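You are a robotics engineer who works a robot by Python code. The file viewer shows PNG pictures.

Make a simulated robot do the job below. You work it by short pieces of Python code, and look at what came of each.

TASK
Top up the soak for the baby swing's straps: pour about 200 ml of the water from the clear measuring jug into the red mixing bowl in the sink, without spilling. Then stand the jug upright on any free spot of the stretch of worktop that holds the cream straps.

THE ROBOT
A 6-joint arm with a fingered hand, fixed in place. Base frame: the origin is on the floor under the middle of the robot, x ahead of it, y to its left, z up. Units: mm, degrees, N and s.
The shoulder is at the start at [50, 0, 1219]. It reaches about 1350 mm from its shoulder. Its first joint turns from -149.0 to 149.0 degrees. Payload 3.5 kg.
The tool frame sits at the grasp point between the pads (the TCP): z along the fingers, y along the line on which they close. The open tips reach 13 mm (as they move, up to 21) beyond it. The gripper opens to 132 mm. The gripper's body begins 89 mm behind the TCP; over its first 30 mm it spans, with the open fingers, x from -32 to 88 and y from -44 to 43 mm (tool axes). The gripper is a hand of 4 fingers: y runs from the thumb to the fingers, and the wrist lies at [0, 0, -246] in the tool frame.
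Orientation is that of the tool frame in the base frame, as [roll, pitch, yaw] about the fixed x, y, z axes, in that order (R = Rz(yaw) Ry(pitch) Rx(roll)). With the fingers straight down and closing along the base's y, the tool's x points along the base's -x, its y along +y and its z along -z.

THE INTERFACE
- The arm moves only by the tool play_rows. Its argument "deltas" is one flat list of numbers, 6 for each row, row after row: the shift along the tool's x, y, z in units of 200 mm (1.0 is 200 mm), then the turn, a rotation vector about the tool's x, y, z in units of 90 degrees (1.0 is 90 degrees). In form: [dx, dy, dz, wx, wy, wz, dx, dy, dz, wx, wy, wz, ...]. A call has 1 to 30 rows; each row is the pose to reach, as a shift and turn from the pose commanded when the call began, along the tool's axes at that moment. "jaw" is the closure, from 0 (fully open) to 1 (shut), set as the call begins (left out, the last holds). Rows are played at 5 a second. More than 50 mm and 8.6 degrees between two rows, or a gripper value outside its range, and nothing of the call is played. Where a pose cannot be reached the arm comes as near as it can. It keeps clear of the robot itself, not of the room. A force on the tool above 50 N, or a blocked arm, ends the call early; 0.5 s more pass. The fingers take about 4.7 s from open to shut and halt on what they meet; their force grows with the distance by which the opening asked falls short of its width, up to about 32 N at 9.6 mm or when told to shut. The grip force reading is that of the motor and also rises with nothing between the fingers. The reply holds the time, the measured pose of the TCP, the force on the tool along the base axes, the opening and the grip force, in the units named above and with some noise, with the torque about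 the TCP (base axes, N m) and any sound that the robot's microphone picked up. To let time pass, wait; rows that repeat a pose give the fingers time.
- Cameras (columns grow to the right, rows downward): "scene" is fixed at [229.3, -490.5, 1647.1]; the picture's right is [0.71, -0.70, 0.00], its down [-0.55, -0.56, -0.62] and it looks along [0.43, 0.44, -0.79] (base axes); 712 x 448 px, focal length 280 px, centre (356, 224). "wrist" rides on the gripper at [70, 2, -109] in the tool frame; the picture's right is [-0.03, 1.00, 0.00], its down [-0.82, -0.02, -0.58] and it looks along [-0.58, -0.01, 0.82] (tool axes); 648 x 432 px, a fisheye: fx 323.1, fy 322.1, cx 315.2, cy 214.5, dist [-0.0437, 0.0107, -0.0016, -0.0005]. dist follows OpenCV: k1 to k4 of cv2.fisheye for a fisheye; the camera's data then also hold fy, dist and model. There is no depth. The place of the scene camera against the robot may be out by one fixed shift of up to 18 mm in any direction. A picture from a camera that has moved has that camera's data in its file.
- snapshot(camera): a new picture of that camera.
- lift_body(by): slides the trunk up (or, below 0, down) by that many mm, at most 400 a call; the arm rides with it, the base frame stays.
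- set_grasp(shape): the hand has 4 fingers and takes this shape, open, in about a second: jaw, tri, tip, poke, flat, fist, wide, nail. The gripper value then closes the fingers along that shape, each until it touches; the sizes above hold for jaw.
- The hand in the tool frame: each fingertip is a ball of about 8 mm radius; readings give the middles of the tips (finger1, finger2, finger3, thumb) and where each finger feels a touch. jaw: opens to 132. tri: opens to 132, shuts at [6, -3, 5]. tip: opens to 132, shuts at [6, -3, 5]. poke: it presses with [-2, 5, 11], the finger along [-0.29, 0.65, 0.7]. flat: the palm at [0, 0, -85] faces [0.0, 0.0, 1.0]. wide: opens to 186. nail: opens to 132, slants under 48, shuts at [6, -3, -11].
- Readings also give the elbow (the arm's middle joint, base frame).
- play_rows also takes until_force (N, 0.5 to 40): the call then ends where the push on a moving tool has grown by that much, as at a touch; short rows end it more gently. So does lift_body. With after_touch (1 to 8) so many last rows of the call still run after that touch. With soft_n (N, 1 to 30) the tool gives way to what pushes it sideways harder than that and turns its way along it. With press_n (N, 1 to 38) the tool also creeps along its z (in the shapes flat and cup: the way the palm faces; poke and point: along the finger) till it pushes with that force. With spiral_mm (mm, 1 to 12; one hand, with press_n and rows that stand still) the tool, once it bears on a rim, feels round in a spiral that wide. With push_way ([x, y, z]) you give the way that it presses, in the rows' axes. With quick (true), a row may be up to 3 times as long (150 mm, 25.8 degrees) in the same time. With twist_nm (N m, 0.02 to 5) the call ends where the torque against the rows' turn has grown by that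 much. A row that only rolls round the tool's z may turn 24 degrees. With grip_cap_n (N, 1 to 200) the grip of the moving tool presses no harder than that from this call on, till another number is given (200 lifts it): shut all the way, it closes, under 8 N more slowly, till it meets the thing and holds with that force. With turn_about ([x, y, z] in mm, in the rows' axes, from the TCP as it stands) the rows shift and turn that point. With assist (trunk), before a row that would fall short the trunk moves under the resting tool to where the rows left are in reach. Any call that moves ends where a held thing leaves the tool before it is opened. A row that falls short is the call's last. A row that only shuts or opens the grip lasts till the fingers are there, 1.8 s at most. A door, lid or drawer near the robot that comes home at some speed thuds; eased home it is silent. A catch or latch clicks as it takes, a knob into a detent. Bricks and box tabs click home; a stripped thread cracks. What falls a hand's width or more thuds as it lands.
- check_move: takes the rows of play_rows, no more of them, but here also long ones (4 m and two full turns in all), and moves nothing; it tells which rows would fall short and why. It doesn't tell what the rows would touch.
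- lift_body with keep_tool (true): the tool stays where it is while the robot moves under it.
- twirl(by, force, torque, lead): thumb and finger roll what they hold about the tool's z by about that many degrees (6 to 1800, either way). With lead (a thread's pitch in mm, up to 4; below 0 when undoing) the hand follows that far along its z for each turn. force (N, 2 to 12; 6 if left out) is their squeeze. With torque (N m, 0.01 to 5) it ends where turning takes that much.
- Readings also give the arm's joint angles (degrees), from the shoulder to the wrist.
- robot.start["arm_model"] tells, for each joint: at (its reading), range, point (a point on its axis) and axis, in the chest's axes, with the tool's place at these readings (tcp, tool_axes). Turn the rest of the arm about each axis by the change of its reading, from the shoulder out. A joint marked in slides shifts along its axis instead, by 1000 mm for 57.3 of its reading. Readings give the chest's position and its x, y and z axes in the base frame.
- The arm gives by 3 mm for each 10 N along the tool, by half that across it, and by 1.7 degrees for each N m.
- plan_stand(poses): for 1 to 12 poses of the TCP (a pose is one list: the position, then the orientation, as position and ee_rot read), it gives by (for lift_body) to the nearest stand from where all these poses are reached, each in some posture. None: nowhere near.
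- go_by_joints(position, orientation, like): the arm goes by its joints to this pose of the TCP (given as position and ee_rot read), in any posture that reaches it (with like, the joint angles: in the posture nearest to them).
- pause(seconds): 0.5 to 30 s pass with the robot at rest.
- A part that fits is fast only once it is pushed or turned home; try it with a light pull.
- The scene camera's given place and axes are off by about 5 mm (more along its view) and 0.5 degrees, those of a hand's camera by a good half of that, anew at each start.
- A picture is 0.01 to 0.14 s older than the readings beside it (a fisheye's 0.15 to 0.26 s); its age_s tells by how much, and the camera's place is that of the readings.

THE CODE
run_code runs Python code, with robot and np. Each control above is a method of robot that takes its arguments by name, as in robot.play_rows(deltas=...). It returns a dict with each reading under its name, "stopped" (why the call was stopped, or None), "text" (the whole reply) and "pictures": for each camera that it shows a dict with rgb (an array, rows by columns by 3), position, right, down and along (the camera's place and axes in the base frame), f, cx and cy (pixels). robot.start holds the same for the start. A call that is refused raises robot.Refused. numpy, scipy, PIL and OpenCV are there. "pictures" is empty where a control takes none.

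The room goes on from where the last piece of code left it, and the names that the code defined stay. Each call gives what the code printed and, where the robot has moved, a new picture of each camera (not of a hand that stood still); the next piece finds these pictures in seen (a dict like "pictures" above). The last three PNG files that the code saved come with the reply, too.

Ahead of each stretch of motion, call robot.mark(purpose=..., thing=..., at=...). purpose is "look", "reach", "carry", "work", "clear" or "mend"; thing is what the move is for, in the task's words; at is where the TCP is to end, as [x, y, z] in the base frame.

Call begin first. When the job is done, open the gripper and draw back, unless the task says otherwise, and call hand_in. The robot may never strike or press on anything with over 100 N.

Request:
begin()

```text
The code runs in /workdir/runs/start0.
time: 0.0
position: [943.4, -192.9, 972.8]
ee_rot: [180.0, -0.1, -179.9]
force: [0.3, 0.5, -0.2]
ft_torque: [-0.01, -0.02, -0.03]
width: 131.8
grasp_force: 0.1
shape: jaw
fingertips: [[18.1, 74.3, 4.6], [-17.3, 74.1, 5.2], [-18.2, -73.3, 5.0], [18.7, -74.5, 4.9]]
joint angles: [12.2, 0.0, 10.9, 14.1, 0.0, -90.0, -102.2]
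elbow: [847.3, -171.2, 1221.3]
trunk travel left (down, up): [-884.0, 86.0]
chest position: [0.4, -0.6, 1219.9]
chest axes: [[1.0, 0.0, 0.0], [0.0, 1.0, 0.0], [0.0, 0.0, 1.0]]
at 0 s; pictures: scene, wrist
```

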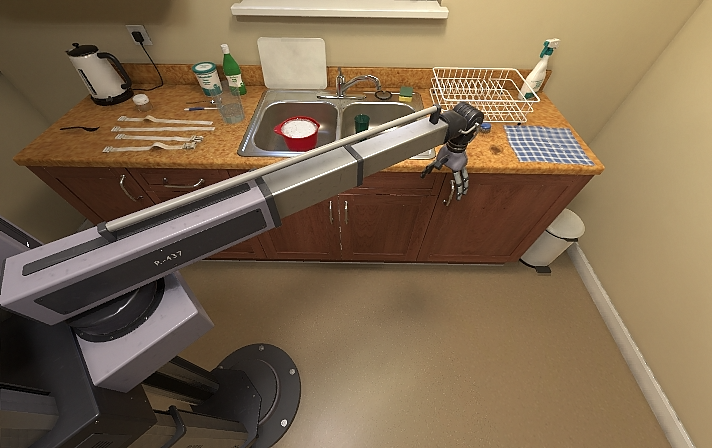

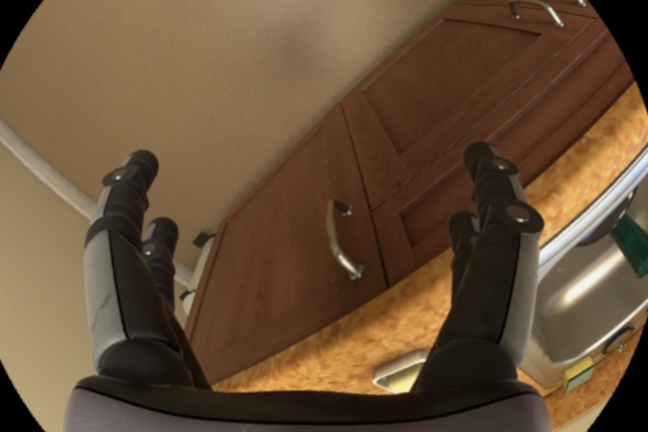

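```python
from PIL import Image
import cv2
s=robot.start
for k,v in s.items():
    if k!='pictures': print(k, v)
for c,p in s['pictures'].items():
    print(c,{k:v for k,v in p.items() if k!='rgb'})
def crop(p,box,sc,name):
    im=Image.fromarray(p['rgb'] if isinstance(p,dict) else p).crop(box)
    im=im.resize((im.width*sc,im.height*sc),Image.BICUBIC); im.save(name)
p=s['pictures']['scene']
crop(p,(170,30,350,170),7,'a.png')
crop(p,(0,20,260,190),5,'b.png')
```

```text
stopped None
text time: 0.0
position: [943.4, -192.9, 972.8]
ee_rot: [180.0, -0.1, -179.9]
force: [0.3, 0.5, -0.2]
ft_torque: [-0.01, -0.02, -0.03]
width: 131.8
grasp_force: 0.1
shape: jaw
fingertips: [[18.1, 74.3, 4.6], [-17.3, 74.1, 5.2], [-18.2, -73.3, 5.0], [18.7, -74.5, 4.9]]
joint angles: [12.2, 0.0, 10.9, 14.1, 0.0, -90.0, -102.2]
elbow: [847.3, -171.2, 1221.3]
trunk travel left (down, up): [-884.0, 86.0]
chest position: [0.4, -0.6, 1219.9]
chest axes: [[1.0, 0.0, 0.0], [0.0, 1.0, 0.0], [0.0, 0.0, 1.0]]
time 0.0
position [943.4, -192.9, 972.8]
ee_rot [180.0, -0.1, -179.9]
force [0.3, 0.5, -0.2]
ft_torque [-0.01, -0.02, -0.03]
width 131.8
grasp_force 0.1
shape jaw
fingertips [[18.1, 74.3, 4.6], [-17.3, 74.1, 5.2], [-18.2, -73.3, 5.0], [18.7, -74.5, 4.9]]
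joint angles [12.2, 0.0, 10.9, 14.1, 0.0, -90.0, -102.2]
elbow [847.3, -171.2, 1221.3]
trunk travel left (down, up) [-884.0, 86.0]
chest position [0.4, -0.6, 1219.9]
chest axes [[1.0, 0.0, 0.0], [0.0, 1.0, 0.0], [0.0, 0.0, 1.0]]
arm_model {'at': [12.21, 0.0, 10.85, 14.09, 0.0, -90.0, -102.2], 'range': [[-147.0, 147.0], [0.0, 0.0], [0.0, 18.0], [0.0, 18.0], [-164.0, 164.0], [-115.0, 115.0], [-172.0, 172.0]], 'point': [[50.0, 0.0, -110.0], [50.0, 0.0, 0.0], [587.0, -116.2, 0.0], [846.9, -172.4, 0.0], [846.9, -172.4, 0.0], [944.6, -193.5, 0.0], [944.6, -193.5, -65.0]], 'axis': [[0.0, 0.0, -1.0], [0.0, 0.0, 0.0], [0.9774, -0.2114, 0.0], [0.9774, -0.2114, 0.0], [0.9774, -0.2114, 0.0], [-0.2114, -0.9774, 0.0001], [0.0, -0.0001, -1.0]], 'slides': [False, False, True, True, False, False, False], 'tcp': [944.6, -193.6, -246.4], 'tool_axes': [[-1.0, 0.0001, 0.0], [0.0, 1.0, -0.0001], [0.0, -0.0001, -1.0]]}
scene {'position': array([ 229.3, -490.5, 1647.1]), 'right': array([ 0.714 , -0.7001,  0.    ]), 'down': array([-0.5499, -0.5608, -0.619 ]), 'along': array([ 0.4334,  0.442 , -0.7854]), 'f': 279.8, 'cx': 356.0, 'cy': 224.0, 'age_s': 0.073}
wrist {'position': array([ 876. , -192.5, 1080.2]), 'right': array([ 0.0259,  0.9997, -0.0022]), 'down': array([ 0.8156, -0.0199,  0.5783]), 'along': array([ 0.5781, -0.0167, -0.8158]), 'f': 323.1, 'cx': 315.2, 'cy': 214.5, 'fy': 322.1, 'dist': array([-0.0437,  0.0107, -0.0016, -0.0005]), 'model': 'fisheye', 'age_s': 0.238}
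at 0 s; pictures: a.png, b.png
```

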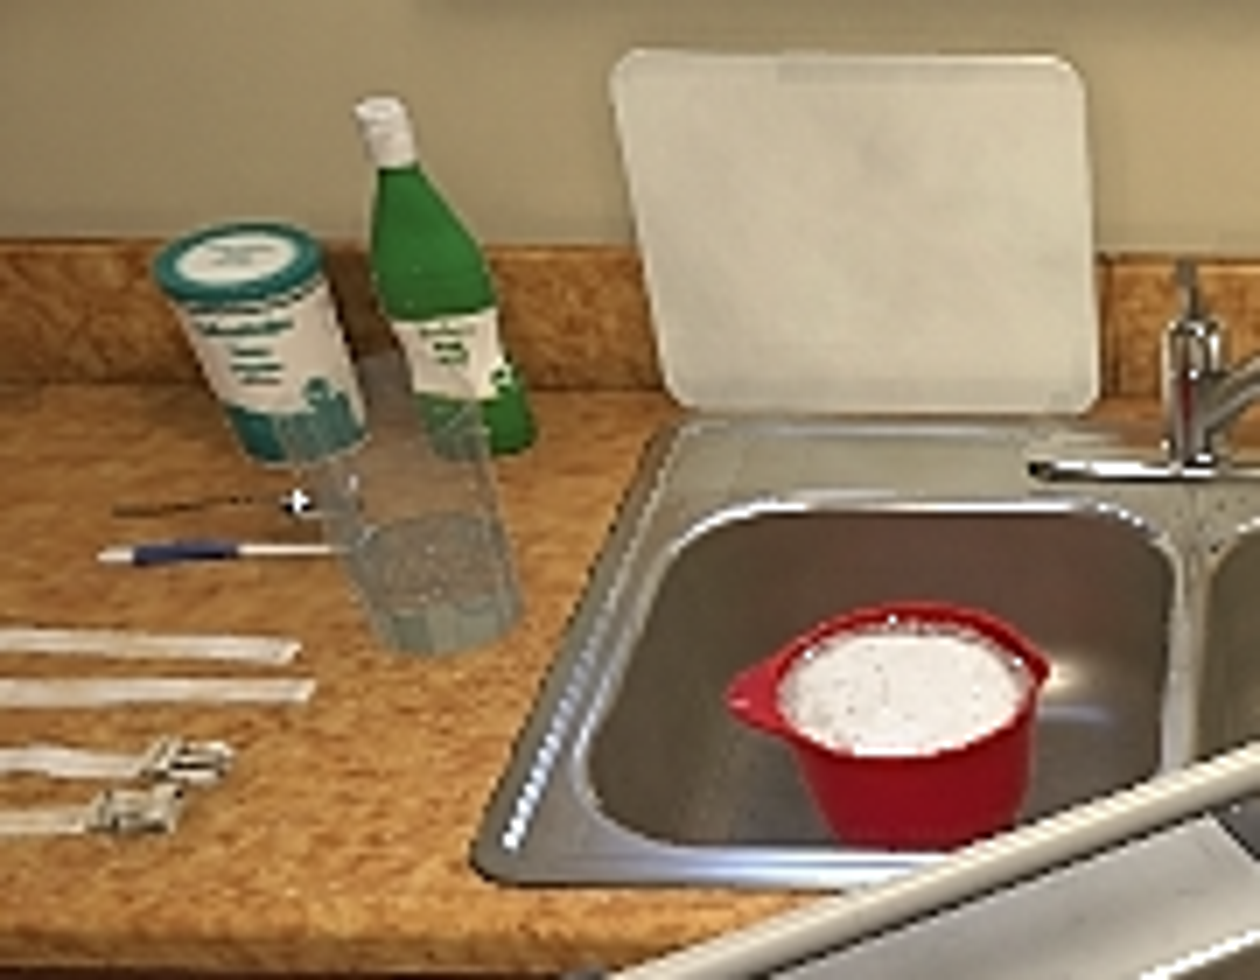

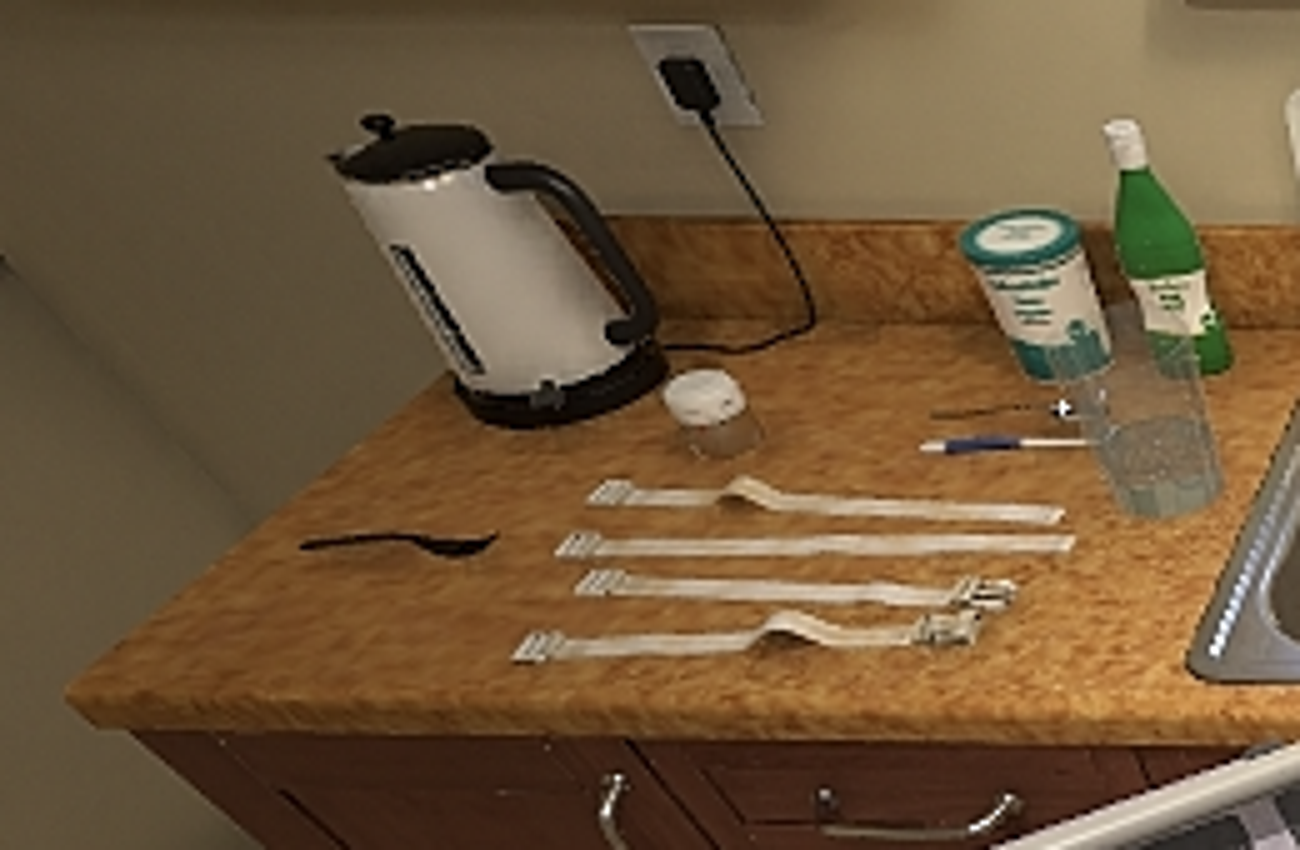

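```python
from scipy.spatial.transform import Rotation as Rot
def avg(cam,n=8):
    ps=[robot.snapshot(camera=cam)['pictures'][cam] for i in range(n)]
    q=dict(ps[-1]); q['rgb']=np.clip(np.mean([p['rgb'].astype(float) for p in ps],0)+.5,0,255).astype(np.uint8)
    for k in ('position','right','down','along'): q[k]=np.mean([p[k] for p in ps],0)
    return q
def ray(p,u,v):
    if p.get('model')=='fisheye':
        K=np.array([[p['f'],0,p['cx']],[0,p['fy'],p['cy']],[0,0,1.]])
        x=(u-p['cx'])/p['f']; y=(v-p['cy'])/p['fy']; td=np.hypot(x,y); t=td; k=p['dist']
        for i in range(20): t=td/(1+k[0]*t**2+k[1]*t**4+k[2]*t**6+k[3]*t**8)
        d=np.array([x/td*np.sin(t),y/td*np.sin(t),np.cos(t)])
    else: d=np.array([(u-p['cx'])/p['f'],(v-p['cy'])/p['f'],1.])
    d=d[0]*np.array(p['right'])+d[1]*np.array(p['down'])+d[2]*np.array(p['along'])
    return np.array(p['position'],float), d/np.linalg.norm(d)
def proj(p,X):
    X=np.atleast_2d(X)-p['position']; x=X@p['right']; y=X@p['down']; z=X@p['along']
    if p.get('model')=='fisheye':
        r=np.hypot(x,y); t=np.arctan2(r,z); k=p['dist']; td=t*(1+k[0]*t**2+k[1]*t**4+k[2]*t**6+k[3]*t**8)
        return np.c_[p['cx']+p['f']*td*x/r,p['cy']+p['fy']*td*y/r]
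    return np.c_[p['cx']+p['f']*x/z,p['cy']+p['f']*y/z]
def onz(p,u,v,z):
    o,d=ray(p,u,v); return o+d*(z-o[2])/d[2]
def tri(*obs):
    A=np.zeros((3,3));b=np.zeros(3);rs=[ray(*o) for o in obs]
    for o,d in rs:
        M=np.eye(3)-np.outer(d,d);A+=M;b+=M@o
    X=np.linalg.solve(A,b)
    return X.round(1),[round(float(np.linalg.norm(np.cross(X-o,d))),1) for o,d in rs]
S0=avg('scene',12); W0=avg('wrist',6)
crop(S0,(195,65,265,135),14,'a.png')
crop(S0,(320,70,540,270),5,'b.png')
crop(W0,(300,0,648,432),3,'c.png')
```

```text
at 0 s; pictures: a.png, b.png, c.png
```

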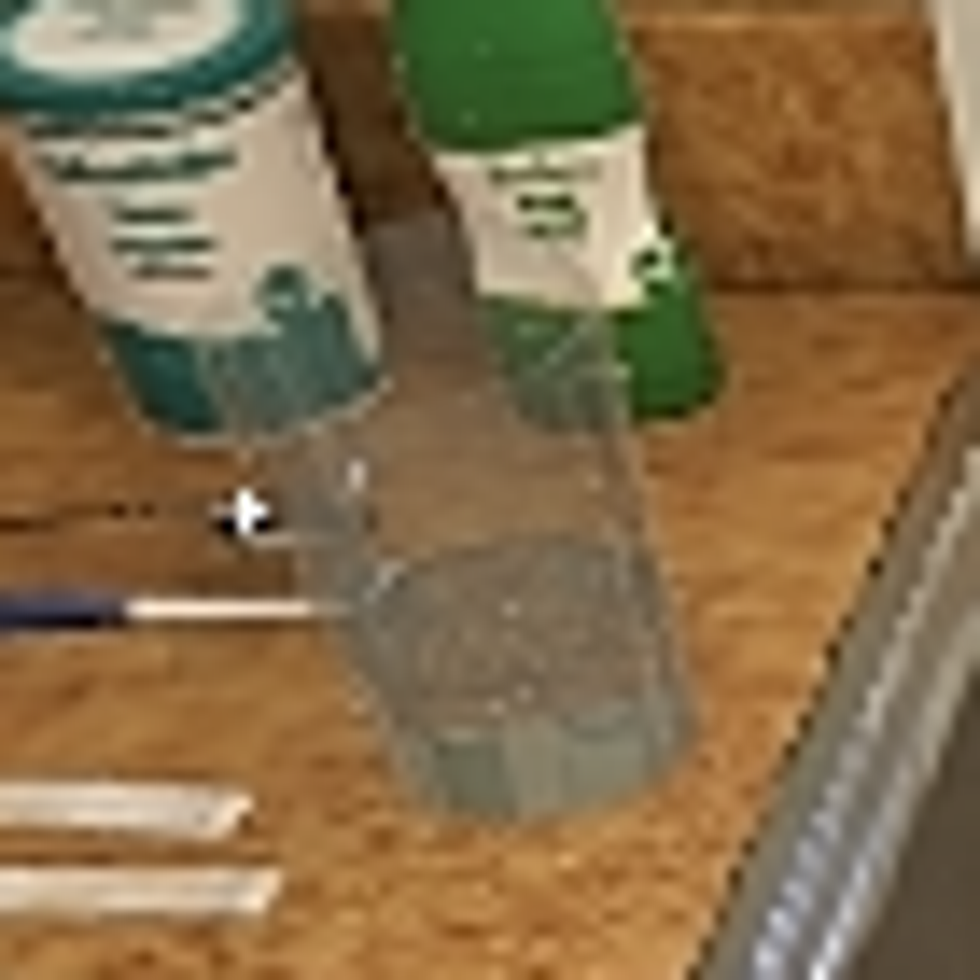

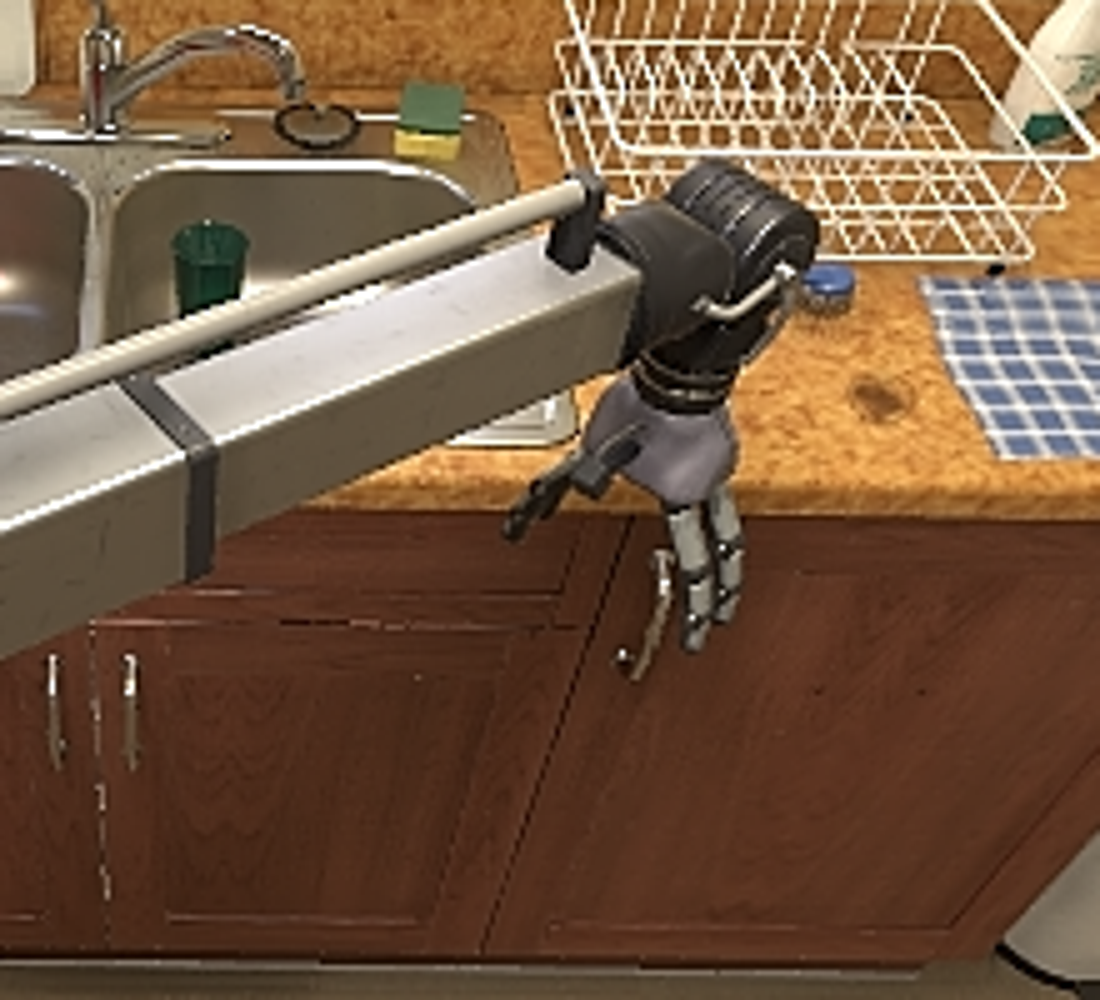

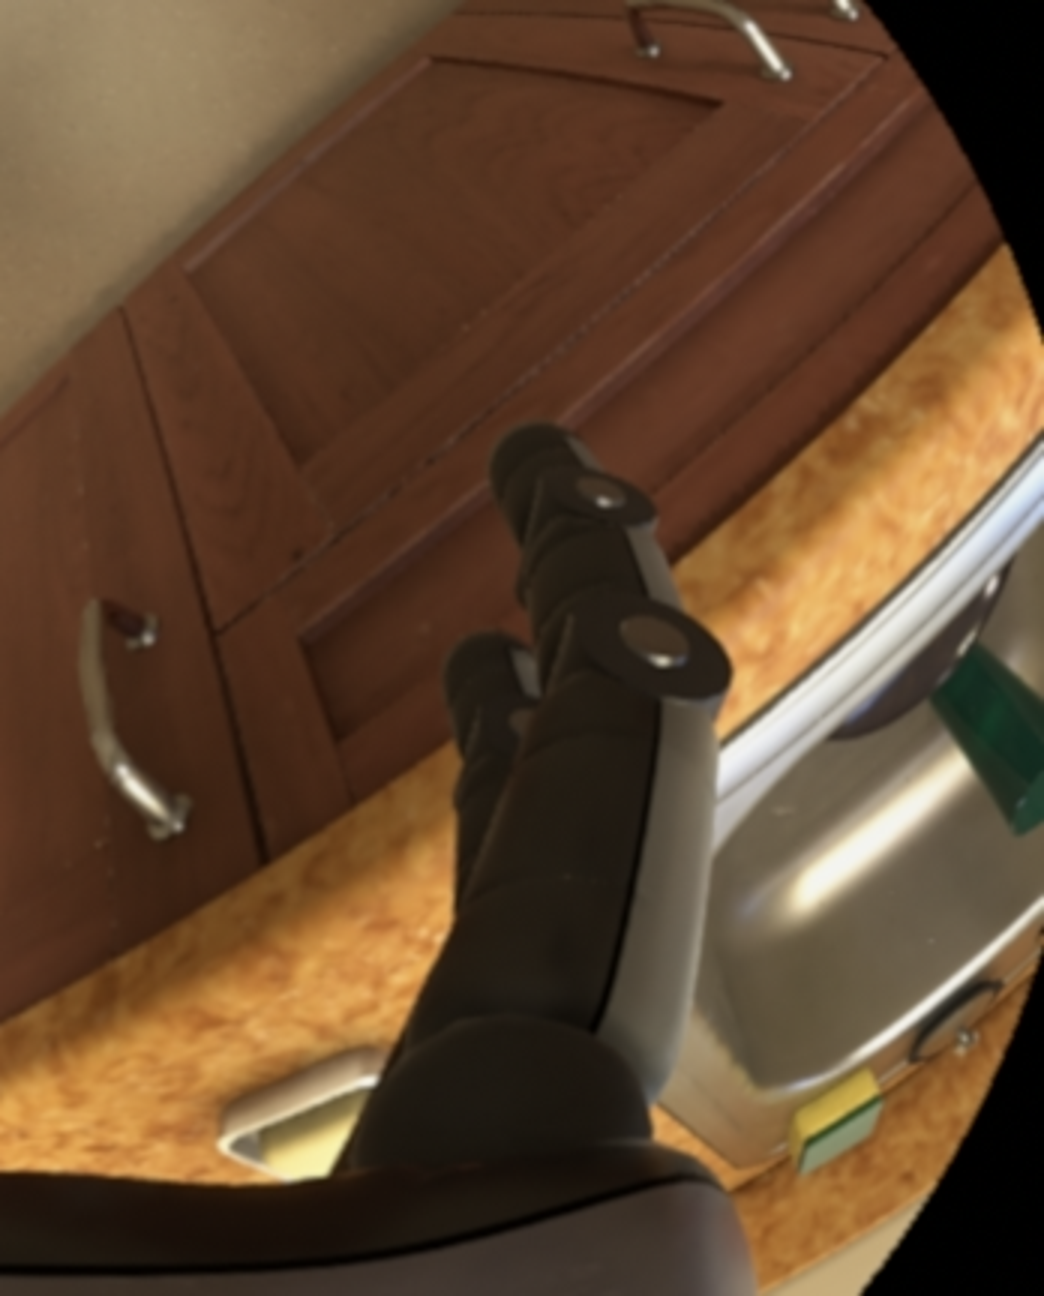

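```python
sb=lambda u,v:(S0,320+u/5-.5,70+v/5-.5); wc=lambda u,v:(W0,300+u/3-.5,v/3-.5)
print(tri(sb(396,153),wc(870,1070)),tri(sb(455,160),wc(793,1115)),tri(sb(462,87),wc(803,1175)))
print(tri(sb(623,660),wc(145,632)),tri(sb(592,627),wc(215,632)),tri(sb(93,623),wc(888,55)))
for z in (860,880,900,920):
    print(z)
    for n,(u,v) in dict(jugfront=(195+530/14,65+822/14),jugL=(195+410/14,65+765/14),jugR=(195+695/14,65+720/14),edgeL=(14,159),edgeR=(604,168),sinkFL=(238,155),sinkBL=(266,90),backL=(170,85),backR=(430,89)).items():
        print('  ',n,onz(S0,u-.5,v-.5,z).round())
    print(onz(W0,300+0/3,1020/3,z).round(),onz(W0,300+1000/3,245/3,z).round())
```

```text
(array([1361.7,  350. ,  910.6]), [0.3, 0.3]) (array([1404.8,  304.1,  905.4]), [2.0, 2.0]) (array([1480.8,  361.4,  935.1]), [1.9, 1.9])
(array([1130.5, -151.7,  707.2]), [3.7, 3.7]) (array([1099.6, -126.9,  753.4]), [3.8, 3.8]) (array([800.1, 207.2, 723.3]), [3.8, 3.8])
860
   jugfront [671. 844. 860.]
   jugL [659. 908. 860.]
   jugR [748. 862. 860.]
   edgeL [-154. 1267.  860.]
   edgeR [1631. -567.  860.]
   sinkFL [563. 603. 860.]
   sinkBL [ 982. 1023.  860.]
   backL [ 612. 1471.  860.]
   backR [1667.  368.  860.]
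[1225. -221.  860.] [873. 132. 860.]
880
   jugfront [660. 810. 880.]
   jugL [648. 872. 880.]
   jugR [735. 827. 880.]
   edgeL [-144. 1222.  880.]
   edgeR [1595. -565.  880.]
   sinkFL [554. 576. 880.]
   sinkBL [963. 984. 880.]
   backL [ 602. 1421.  880.]
   backR [1631.  346.  880.]
[1194. -219.  880.] [874. 102. 880.]
900
   jugfront [649. 776. 900.]
   jugL [637. 836. 900.]
   jugR [722. 793. 900.]
   edgeL [-134. 1178.  900.]
   edgeR [1560. -563.  900.]
   sinkFL [546. 548. 900.]
   sinkBL [944. 946. 900.]
   backL [ 592. 1371.  900.]
   backR [1594.  324.  900.]
[1162. -216.  900.] [874.  73. 900.]
920
   jugfront [638. 742. 920.]
   jugL [626. 801. 920.]
   jugR [709. 759. 920.]
   edgeL [-125. 1133.  920.]
   edgeR [1524. -561.  920.]
   sinkFL [537. 520. 920.]
   sinkBL [925. 908. 920.]
   backL [ 583. 1322.  920.]
   backR [1558.  303.  920.]
[1130. -213.  920.] [874.  43. 920.]
at 0 s; pictures: none, as the robot has not moved
```

```python
N=np.array([0.7167,0.6974,0]);T=np.array([0.6974,-0.7167,0]);Z=np.array([0,0,1.])
def cf(X): X=np.array(X); return np.array([X@T,X@N,X[2]]).round(1)
def wf(t,n,z): return t*T+n*N+z*Z
sa=lambda u,v:(S0,170+u/7-.5,30+v/7-.5)
for z in (820,850,880):
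    print(z,[cf(onz(*sa(u,v),z)) for u,v in [(910,682),(770,690),(1045,675),(910,602),(910,762)]])
sj=lambda u,v:(S0,195+u/14-.5,65+v/14-.5)
for z in (1030,1050,1070):
    print(z,[cf(onz(*sj(u,v),z)) for u,v in [(200,350),(610,310),(430,215),(410,420)]])
print('bottom',[cf(onz(*sj(u,v),902)) for u,v in [(530,822),(410,765),(695,720)]])
print('tub',cf(onz(*sj(250,440),902)),'bottle',cf(onz(*sj(620,428),902)),'strap ends',cf(onz(*sj(250,810),902)),cf(onz(*sj(280,890),902)))
am=robot.start['arm_model']
def fk(q,h):
    p=np.array(am['tcp']);R=np.array(am['tool_axes']).T
    for i in range(6,-1,-1):
        a=np.array(am['axis'][i]);d=q[i]-am['at'][i]
        if np.linalg.norm(a)<.5: continue
        a=a/np.linalg.norm(a)
        if am['slides'][i]: p=p+a*d*1000/57.3
        else:
            Q=Rot.from_rotvec(a*np.radians(d)).as_matrix();o=np.array(am['point'][i]);p=o+Q@(p-o);R=Q@R
    return p+[0,0,h],Rot.from_matrix(R).as_matrix()
def ik(p,R,sgn=-1):
    w=p-246.4*R[:,2]; az=np.arctan2(w[1],w[0]-50); r=np.hypot(w[1],w[0]-50)
    e=(r-915.3)*57.3/1000+24.94
    f=np.array([np.cos(az),np.sin(az),0]); rt=np.cross(f,Z)
    z=R[:,2]; q6=sgn*np.degrees(np.arccos(np.clip(z@f,-1,1)))
    q5=np.degrees(np.arctan2(sgn*(z@rt),sgn*z[2]))
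    q=[-np.degrees(az),0,e/2,e/2,q5,q6,0]
    R0=fk(q,w[2])[1]; q[6]=np.degrees(np.arctan2(R[:,0]@R0[:,1],R[:,0]@R0[:,0]))
    return np.array(q),w[2]
def ori(az,down,roll=0):
    a,d=np.radians([az,down]); z=np.array([np.cos(a)*np.cos(d),np.sin(a)*np.cos(d),-np.sin(d)])
    y=np.array([np.sin(a),-np.cos(a),0]); x=np.cross(y,z)
    return np.c_[x,y,z]@Rot.from_rotvec([0,0,np.radians(roll)]).as_matrix()
def pose(r): return np.array(r['position']),Rot.from_euler('xyz',r['ee_rot'],degrees=True).as_matrix()
CMD=fk(am['at'],1219.3); print(CMD, ik(*CMD))
def rows(ps,c=None):
    p0,R0=c or CMD; out=[]
    for p,R in ps: out+=list(R0.T@(p-p0)/200)+list(np.degrees(Rot.from_matrix(R0.T@R).as_rotvec())/90)
    return [float(x) for x in out]
def steps(ps,c=None):
    ps=[c or CMD]+list(ps)
    return max(np.linalg.norm(a[0]-b[0]) for a,b in zip(ps,ps[1:])),max(np.degrees(Rot.from_matrix(a[1].T@b[1]).magnitude()) for a,b in zip(ps,ps[1:]))
P1=(wf(130,790,1060),ori(46,28))
q0,h0=ik(*CMD);q1,h1=ik(*P1);print(q1,h1)
ss=np.linspace(0,1,31)[1:]
path=[fk(q0+(q1-q0)*s,h0+(h1-h0)*s) for s in ss]
print(steps(path)); print([cf(p) for p,R in path[::4]])
print(robot.check_move(deltas=rows(path))['text'])
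print(robot.check_move(deltas=rows([(CMD[0]-[100,0,200],CMD[1])]))['text'])
```

```text
820 [array([ 188.5, 1107.2,  820. ]), array([  87. , 1094.5,  820. ]), array([ 287.5, 1118.7,  820. ]), array([ 172.4, 1215.4,  820. ]), array([ 203.3, 1008.2,  820. ])]
850 [array([ 200.3, 1060.6,  850. ]), array([ 102.4, 1048.4,  850. ]), array([ 295.6, 1071.6,  850. ]), array([ 184.7, 1164.9,  850. ]), array([214.5, 965.2, 850. ])]
880 [array([ 212., 1014.,  880.]), array([ 117.8, 1002.2,  880. ]), array([ 303.7, 1024.6,  880. ]), array([ 197. , 1114.4,  880. ]), array([225.6, 922.2, 880. ])]
1030 [array([-183.5, 1066.9, 1030. ]), array([ -58.7, 1096.7, 1030. ]), array([-138.4, 1161.5, 1030. ]), array([-101.4, 1023.5, 1030. ])]
1050 [array([-160.9, 1026.6, 1050. ]), array([ -40.3, 1055.4, 1050. ]), array([-117.4, 1118.1, 1050. ]), array([ -81.5,  984.6, 1050. ])]
1070 [array([-138.4,  986.3, 1070. ]), array([ -21.8, 1014.1, 1070. ]), array([ -96.3, 1074.7, 1070. ]), array([ -61.6,  945.7, 1070. ])]
bottom [array([-101.8, 1003.1,  902. ]), array([-153.4, 1036.7,  902. ]), array([ -63.1, 1067.2,  902. ])]
tub [-284.3 1256.2  902. ] bottle [-146.7 1268.5  902. ] strap ends [-199.  1008.1  902. ] [-172.9  961.3  902. ]
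(array([ 944.6, -193.6,  972.9]), array([[-9.99999999e-01,  4.99999996e-05, -4.99999996e-09],
       [ 4.99999998e-05,  9.99999994e-01, -9.99999994e-05],
       [ 1.57371112e-21, -9.99999995e-05, -9.99999995e-01]])) (array([ 1.22095443e+01,  0.00000000e+00,  1.24701016e+01,  1.24701016e+01,
       -5.60003935e-03, -8.99987885e+01, -1.02199544e+02]), np.float64(1219.299998768))
[-33.46834066   0.           1.89842305   1.89842305  22.19930193
 -30.4680009   64.67357686] 1175.6777930704434
(np.float64(27.72817952170905), np.float64(5.857567326792088))
[array([778.9, 562.5, 971.6]), array([699.1, 637.8, 969.8]), array([612. , 700.8, 973.2]), array([519.8, 750.1, 981.6]), array([424.8, 784.5, 994.5]), array([ 329.7,  803.4, 1011.4]), array([ 237.3,  806.8, 1031.5]), array([ 150.4,  795.1, 1054.1])]
would fall short: row 3, 4, 5, 6, 7, 8, 9, 10, 11, 12, 13, 14, 15, 16, 17, 18, 19, 20, 21, 22, 23, 24, 25, 26, 27, 28, 29, 30 (row 3: the arm can't take that pose from this posture; short by 28.0 mm and 5.0 degrees; no clear posture reaches the last pose from here; with assist the robot looks for a place from which the rows are in reach)
fingertips at the last pose, as now bent (base frame): [[719.0, 416.0, 1073.0], [707.0, 404.0, 1042.0], [601.0, 506.0, 1042.0], [612.0, 519.0, 1073.0]]
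would fall short: row 1 (row 1: the arm can't take that pose from this posture; short by 223.0 mm and 0.0 degrees; the last pose is in reach with the trunk moved by -200.0 mm; with assist the robot looks for a place from which the rows are in reach)
fingertips at the last pose, as now bent (base frame): [[827.0, -120.0, 768.0], [863.0, -120.0, 768.0], [863.0, -268.0, 768.0], [827.0, -268.0, 768.0]]
at 0 s; pictures: scene, wrist
```

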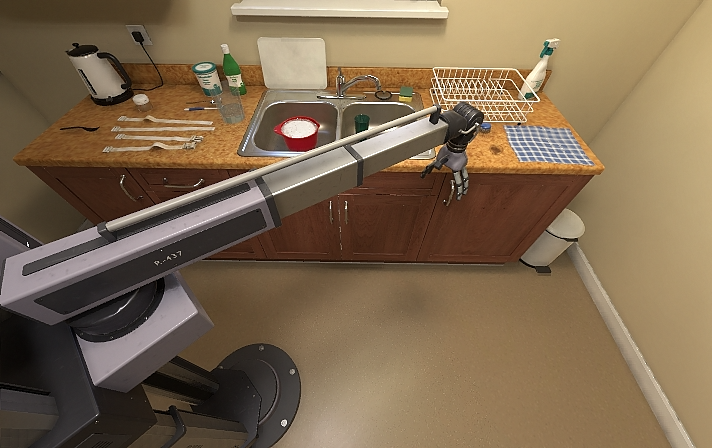

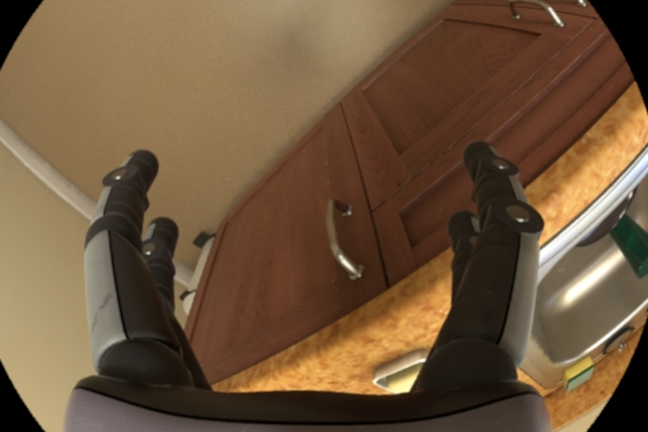

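```python
for dz in (2,5,10,20,40,-5,-10,-20,-40):
    print(dz,robot.check_move(deltas=rows([(CMD[0]+[-20,0,dz],CMD[1])]))['text'].split('\n')[0])
path=[fk(q0+(q1-q0)*s,h0) for s in ss]
print(robot.check_move(deltas=rows(path))['text'])
print(robot.plan_stand(poses=[list(P1[0])+list(Rot.from_matrix(P1[1]).as_euler('xyz',degrees=True))])['text'])
```

```text
2 every row is in reach
5 would fall short: row 1 (row 1: the arm can't take that pose from this posture; short by 16.0 mm and 0.0 degrees; no clear posture reaches the last pose from here; with assist the robot looks for a place from which the rows are in reach)
10 would fall short: row 1 (row 1: the arm can't take that pose from this posture; short by 20.0 mm and 0.0 degrees; no clear posture reaches the last pose from here; with assist the robot looks for a place from which the rows are in reach)
20 would fall short: row 1 (row 1: the arm can't take that pose from this posture; short by 28.0 mm and 0.0 degrees; no clear posture reaches the last pose from here; with assist the robot looks for a place from which the rows are in reach)
40 would fall short: row 1 (row 1: the arm can't take that pose from this posture; short by 45.0 mm and 0.0 degrees; no clear posture reaches the last pose from here; with assist the robot looks for a place from which the rows are in reach)
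-5 would fall short: row 1 (row 1: the arm can't take that pose from this posture; short by 11.0 mm and 0.0 degrees; no clear posture reaches the last pose from here; with assist the robot looks for a place from which the rows are in reach)
-10 would fall short: row 1 (row 1: the arm can't take that pose from this posture; short by 20.0 mm and 0.0 degrees; no clear posture reaches the last pose from here; with assist the robot looks for a place from which the rows are in reach)
-20 would fall short: row 1 (row 1: the arm can't take that pose from this posture; short by 27.0 mm and 0.0 degrees; no clear posture reaches the last pose from here; with assist the robot looks for a place from which the rows are in reach)
-40 would fall short: row 1 (row 1: the arm can't take that pose from this posture; short by 44.0 mm and 0.0 degrees; no clear posture reaches the last pose from here; with assist the robot looks for a place from which the rows are in reach)
every row is in reach
fingertips at the last pose, as now bent (base frame): [[719.0, 416.0, 1117.0], [707.0, 404.0, 1085.0], [601.0, 506.0, 1085.0], [612.0, 519.0, 1117.0]]
by: None
at 0 s; pictures: scene, wrist
```

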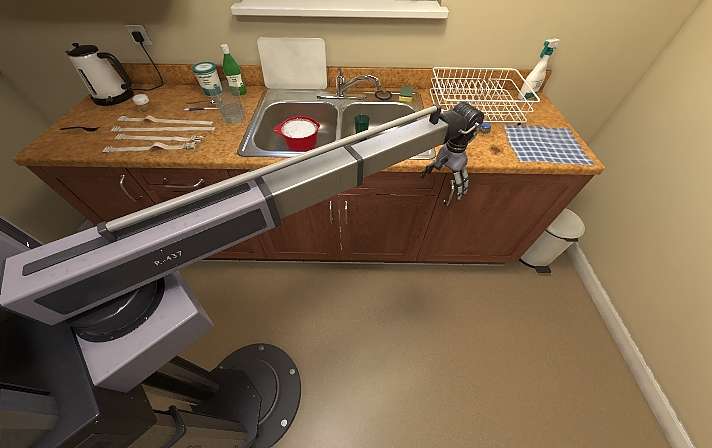

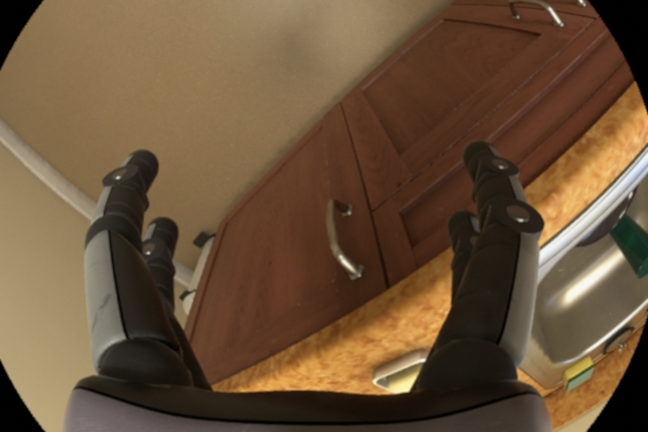

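```python
H=1219.3
def qq(az,r,q5,q6,q7):
    e=(r-915.3)*.0573+24.94; return np.array([-az,0,e/2,e/2,q5,q6,q7])
def ease(n,a=0.2):
    t=(np.arange(n)+.5)/n; v=np.minimum(1,np.minimum(t,1-t)/a); return np.cumsum(v)/v.sum()
def show(r):
    print({k:r[k] for k in r if k in('time','position','ee_rot','force','ft_torque','width','grasp_force','joint angles','chest position','stopped')})
def play(ps,**kw):
    global CMD
    d=rows(ps); c=robot.check_move(deltas=d)['text']
    assert c.startswith('every row'),c
    r=robot.play_rows(deltas=d,**kw); CMD=ps[-1]; show(r); return r
qa=qq(34,600,0,-18,90); qb=qq(52.3,600,0,-18,90)
path=[fk(q0+(qa-q0)*s,H) for s in ease(30,.12)]
print(steps(path),[cf(p) for p,R in path[::5]])
robot.mark(purpose='reach',thing='clear measuring jug',at=[float(x) for x in fk(qb,H)[0]])
r=play(path)
W1=avg('wrist',6); S1=avg('scene',8)
crop(W1,(0,0,648,432),2,'a.png'); crop(S1,(170,30,350,170),7,'b.png')
```

```text
(np.float64(28.97601674143707), np.float64(7.2374202124845395)) [array([795.4, 545.2, 972.9]), array([725.3, 634.9, 977.8]), array([623.5, 729.6, 996.2]), array([ 506. ,  802.5, 1027. ]), array([ 376.8,  847.9, 1068.7]), array([ 242.2,  861.7, 1118.9])]
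{'stopped': None, 'time': 6.4, 'position': [740.7, 468.0, 1143.7], 'ee_rot': [179.9, -71.9, 34.2], 'force': [0.5, 0.4, 0.5], 'ft_torque': [-0.01, -0.02, 0.01], 'width': 131.8, 'grasp_force': 0.1, 'joint angles': [-34.0, 0.0, 2.1, 4.8, 0.2, -18.1, 89.7], 'chest position': [0.5, -0.6, 1220.4]}
at 6 s; pictures: scene, wrist, a.png, b.png
```

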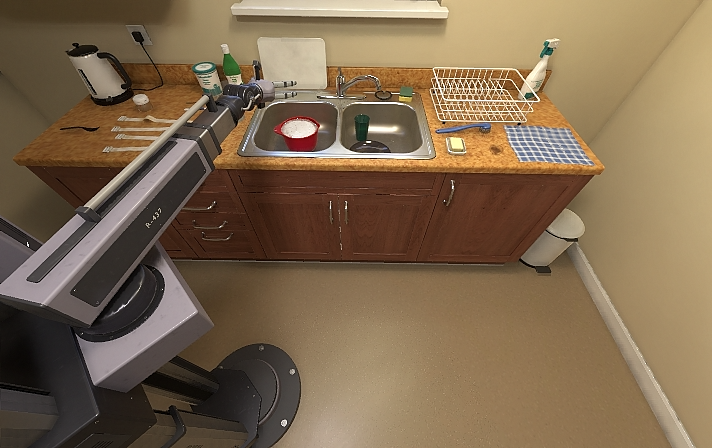

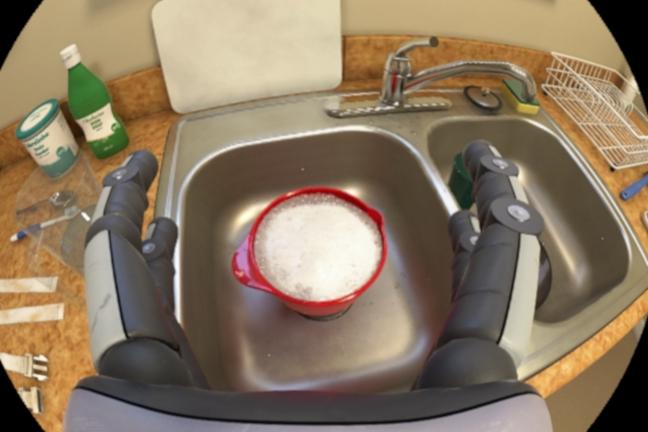

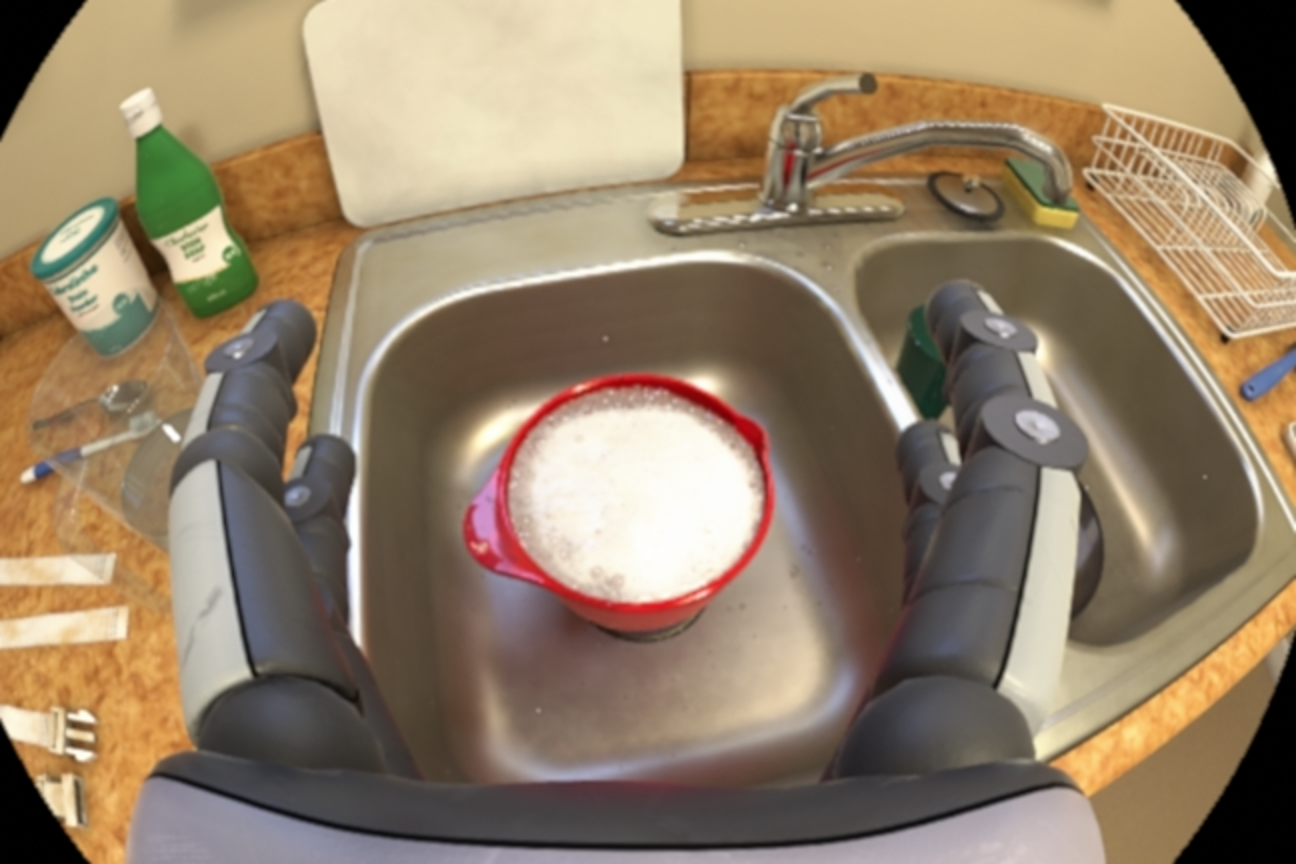

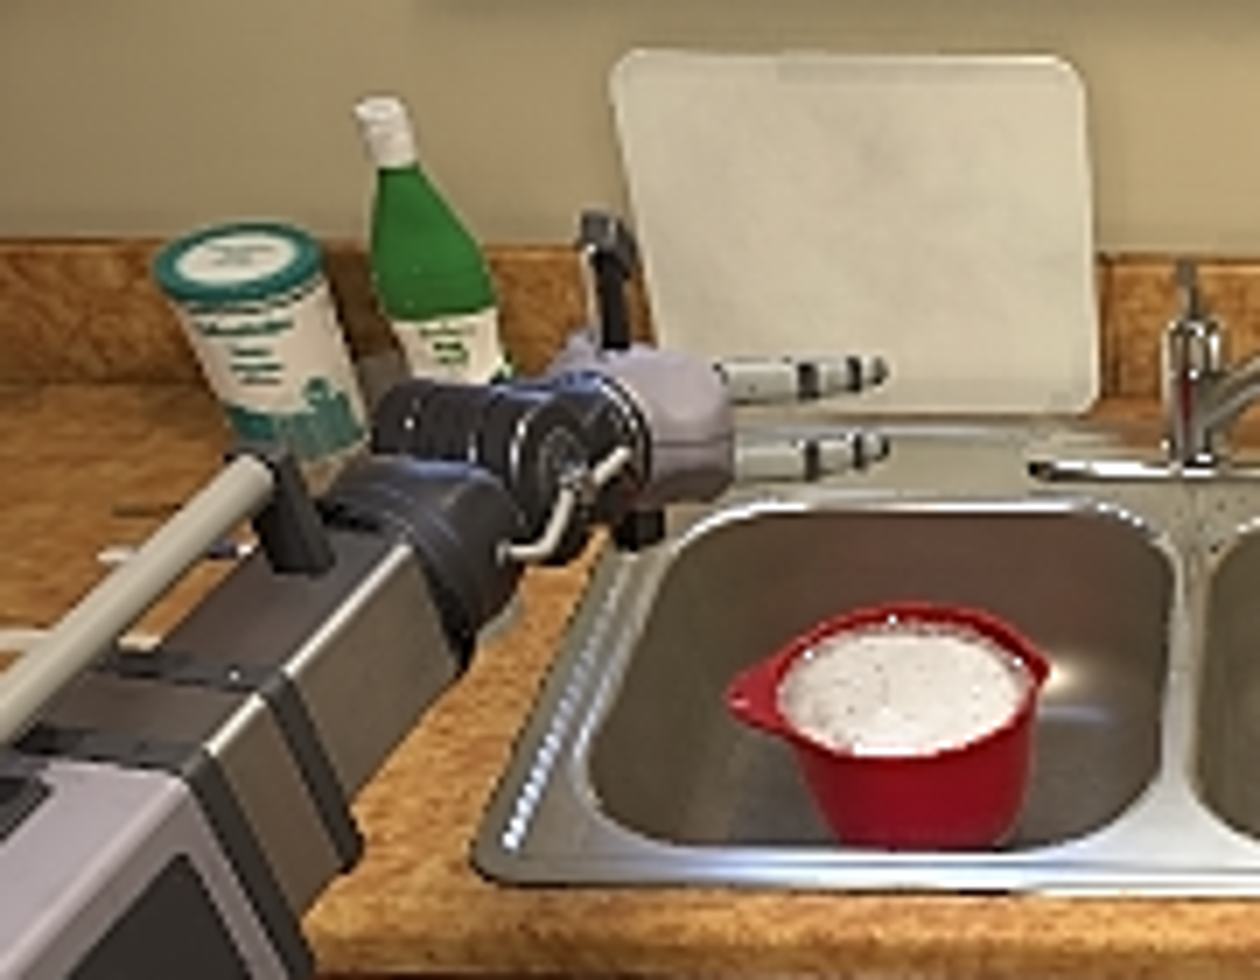

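```python
def enh(p,box,sc,name,clip=3):
    a=np.array(Image.fromarray(p['rgb']).crop(box).resize(((box[2]-box[0])*sc,(box[3]-box[1])*sc),Image.BICUBIC))
    l=cv2.cvtColor(a,cv2.COLOR_RGB2HSV)[...,1]
    l=cv2.createCLAHE(clip,(3,3)).apply(l)
    Image.fromarray(np.hstack([a,np.dstack([l]*3)])).save(name)
enh(W1,(0,130,130,330),5,'a.png')
enh(S0,(200,70,255,130),12,'b.png')
w1=lambda u,v:(W1,u/2-.5,v/2-.5)
for n,a,b in [('bowl tab',sa(727,703),w1(466,545)),('bowl lip',sa(1052,668),w1(765,425)),('strap1',sa(300,645),w1(115,555)),('strap2',sa(315,682),w1(128,607)),('cap',sa(380,105),w1(138,98)),('tub',sa(242,258),w1(75,232))]:
    X,e=tri(a,b);print(n,cf(X),e)
```

```text
bowl tab [ 95.4 966.  892.8] [3.3, 3.3]
bowl lip [ 306.2 1029.5  879.9] [2.8, 2.8]
strap1 [-174.   969.4  929.6] [0.5, 0.5]
strap2 [-150.   927.9  929.1] [0.7, 0.7]
cap [-128.4 1238.7 1146.7] [6.2, 6.2]
tub [-248.2 1223.8 1059.5] [3.6, 3.6]
at 6 s; pictures: a.png, b.png
```

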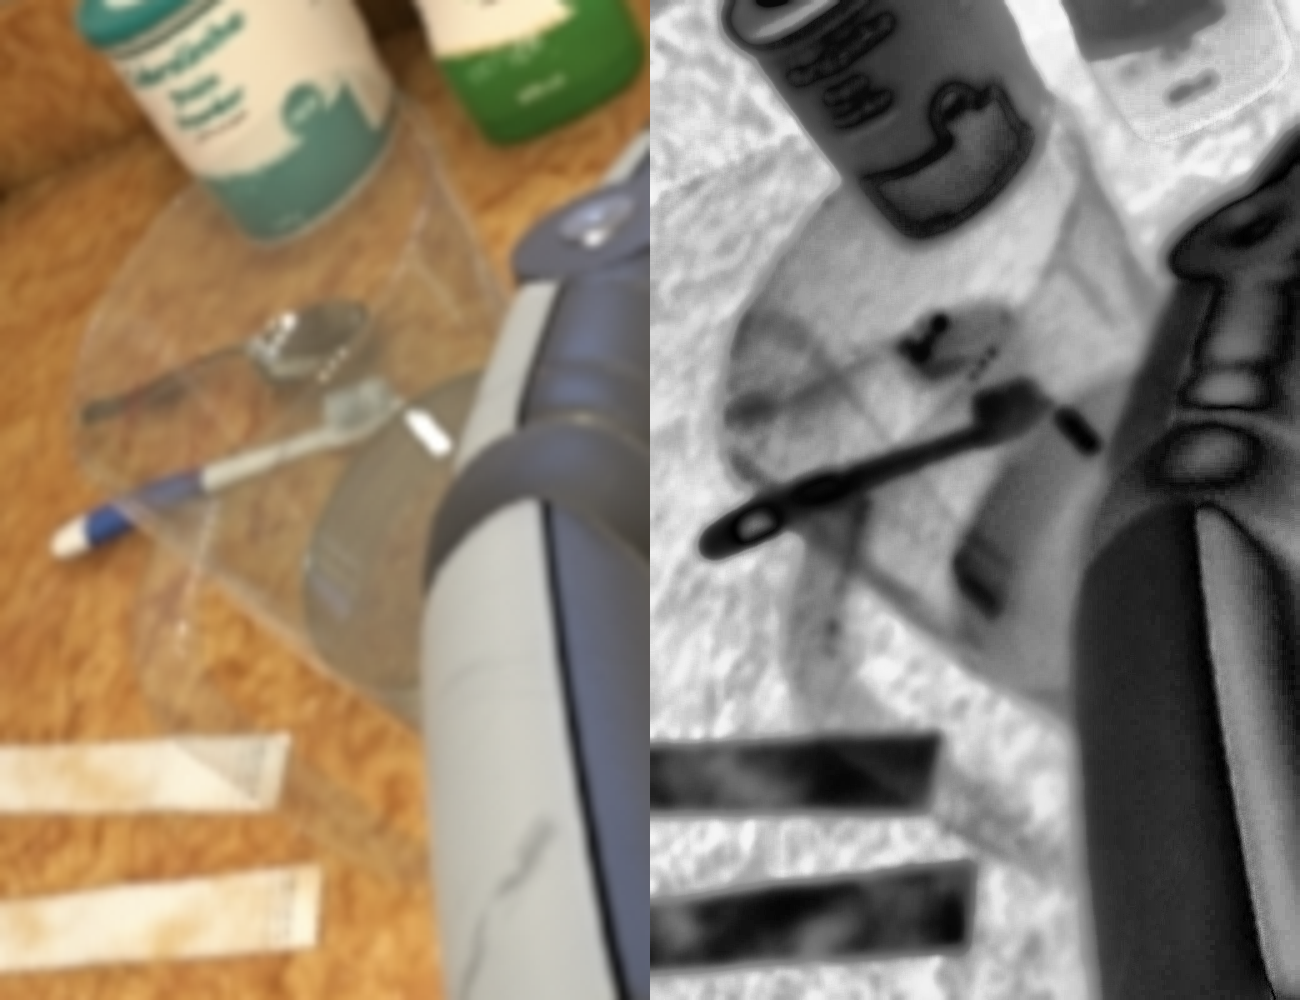

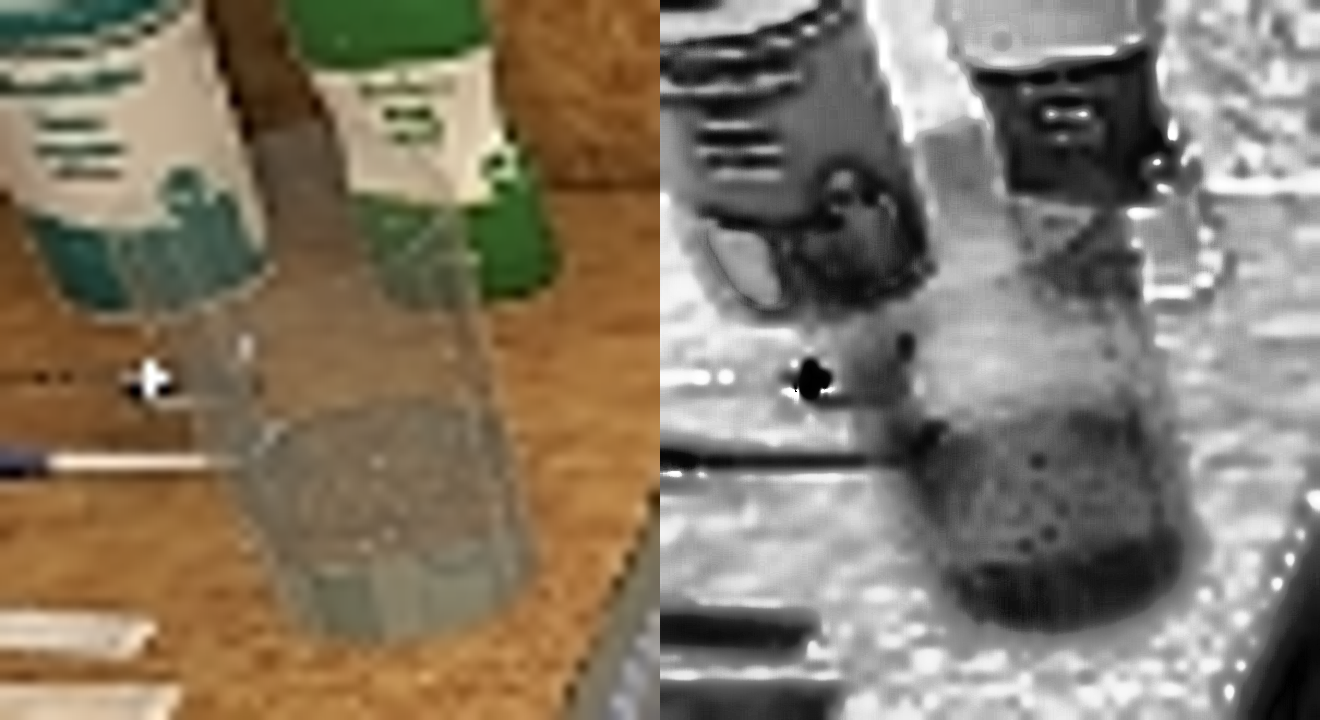

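```python
qb=qq(52.3,560,0,-18,90)
path=[fk(qa+(qb-qa)*s,H) for s in ease(9,.25)]
print(steps(path),cf(path[-1][0]))
robot.mark(purpose='reach',thing='clear measuring jug',at=[float(x) for x in path[-1][0]])
r=play(path)
W2=avg('wrist',10); S2=avg('scene',8)
crop(W2,(0,0,648,432),2,'a.png'); enh(W2,(235,40,395,280),5,'b.png')
```

```text
(np.float64(39.372064609478215), np.float64(2.7000000000000255)) [ -77.   822.3 1143.2]
{'stopped': None, 'time': 8.7, 'position': [535.8, 628.4, 1142.3], 'ee_rot': [-180.0, -71.8, 52.3], 'force': [0.9, 0.3, -0.3], 'ft_torque': [-0.01, 0.03, 0.06], 'width': 131.8, 'grasp_force': 0.0, 'joint angles': [-52.3, 0.0, 1.0, 3.5, 0.0, -18.1, 90.0], 'chest position': [0.4, -0.6, 1220.4]}
at 9 s; pictures: scene, wrist, a.png, b.png
```

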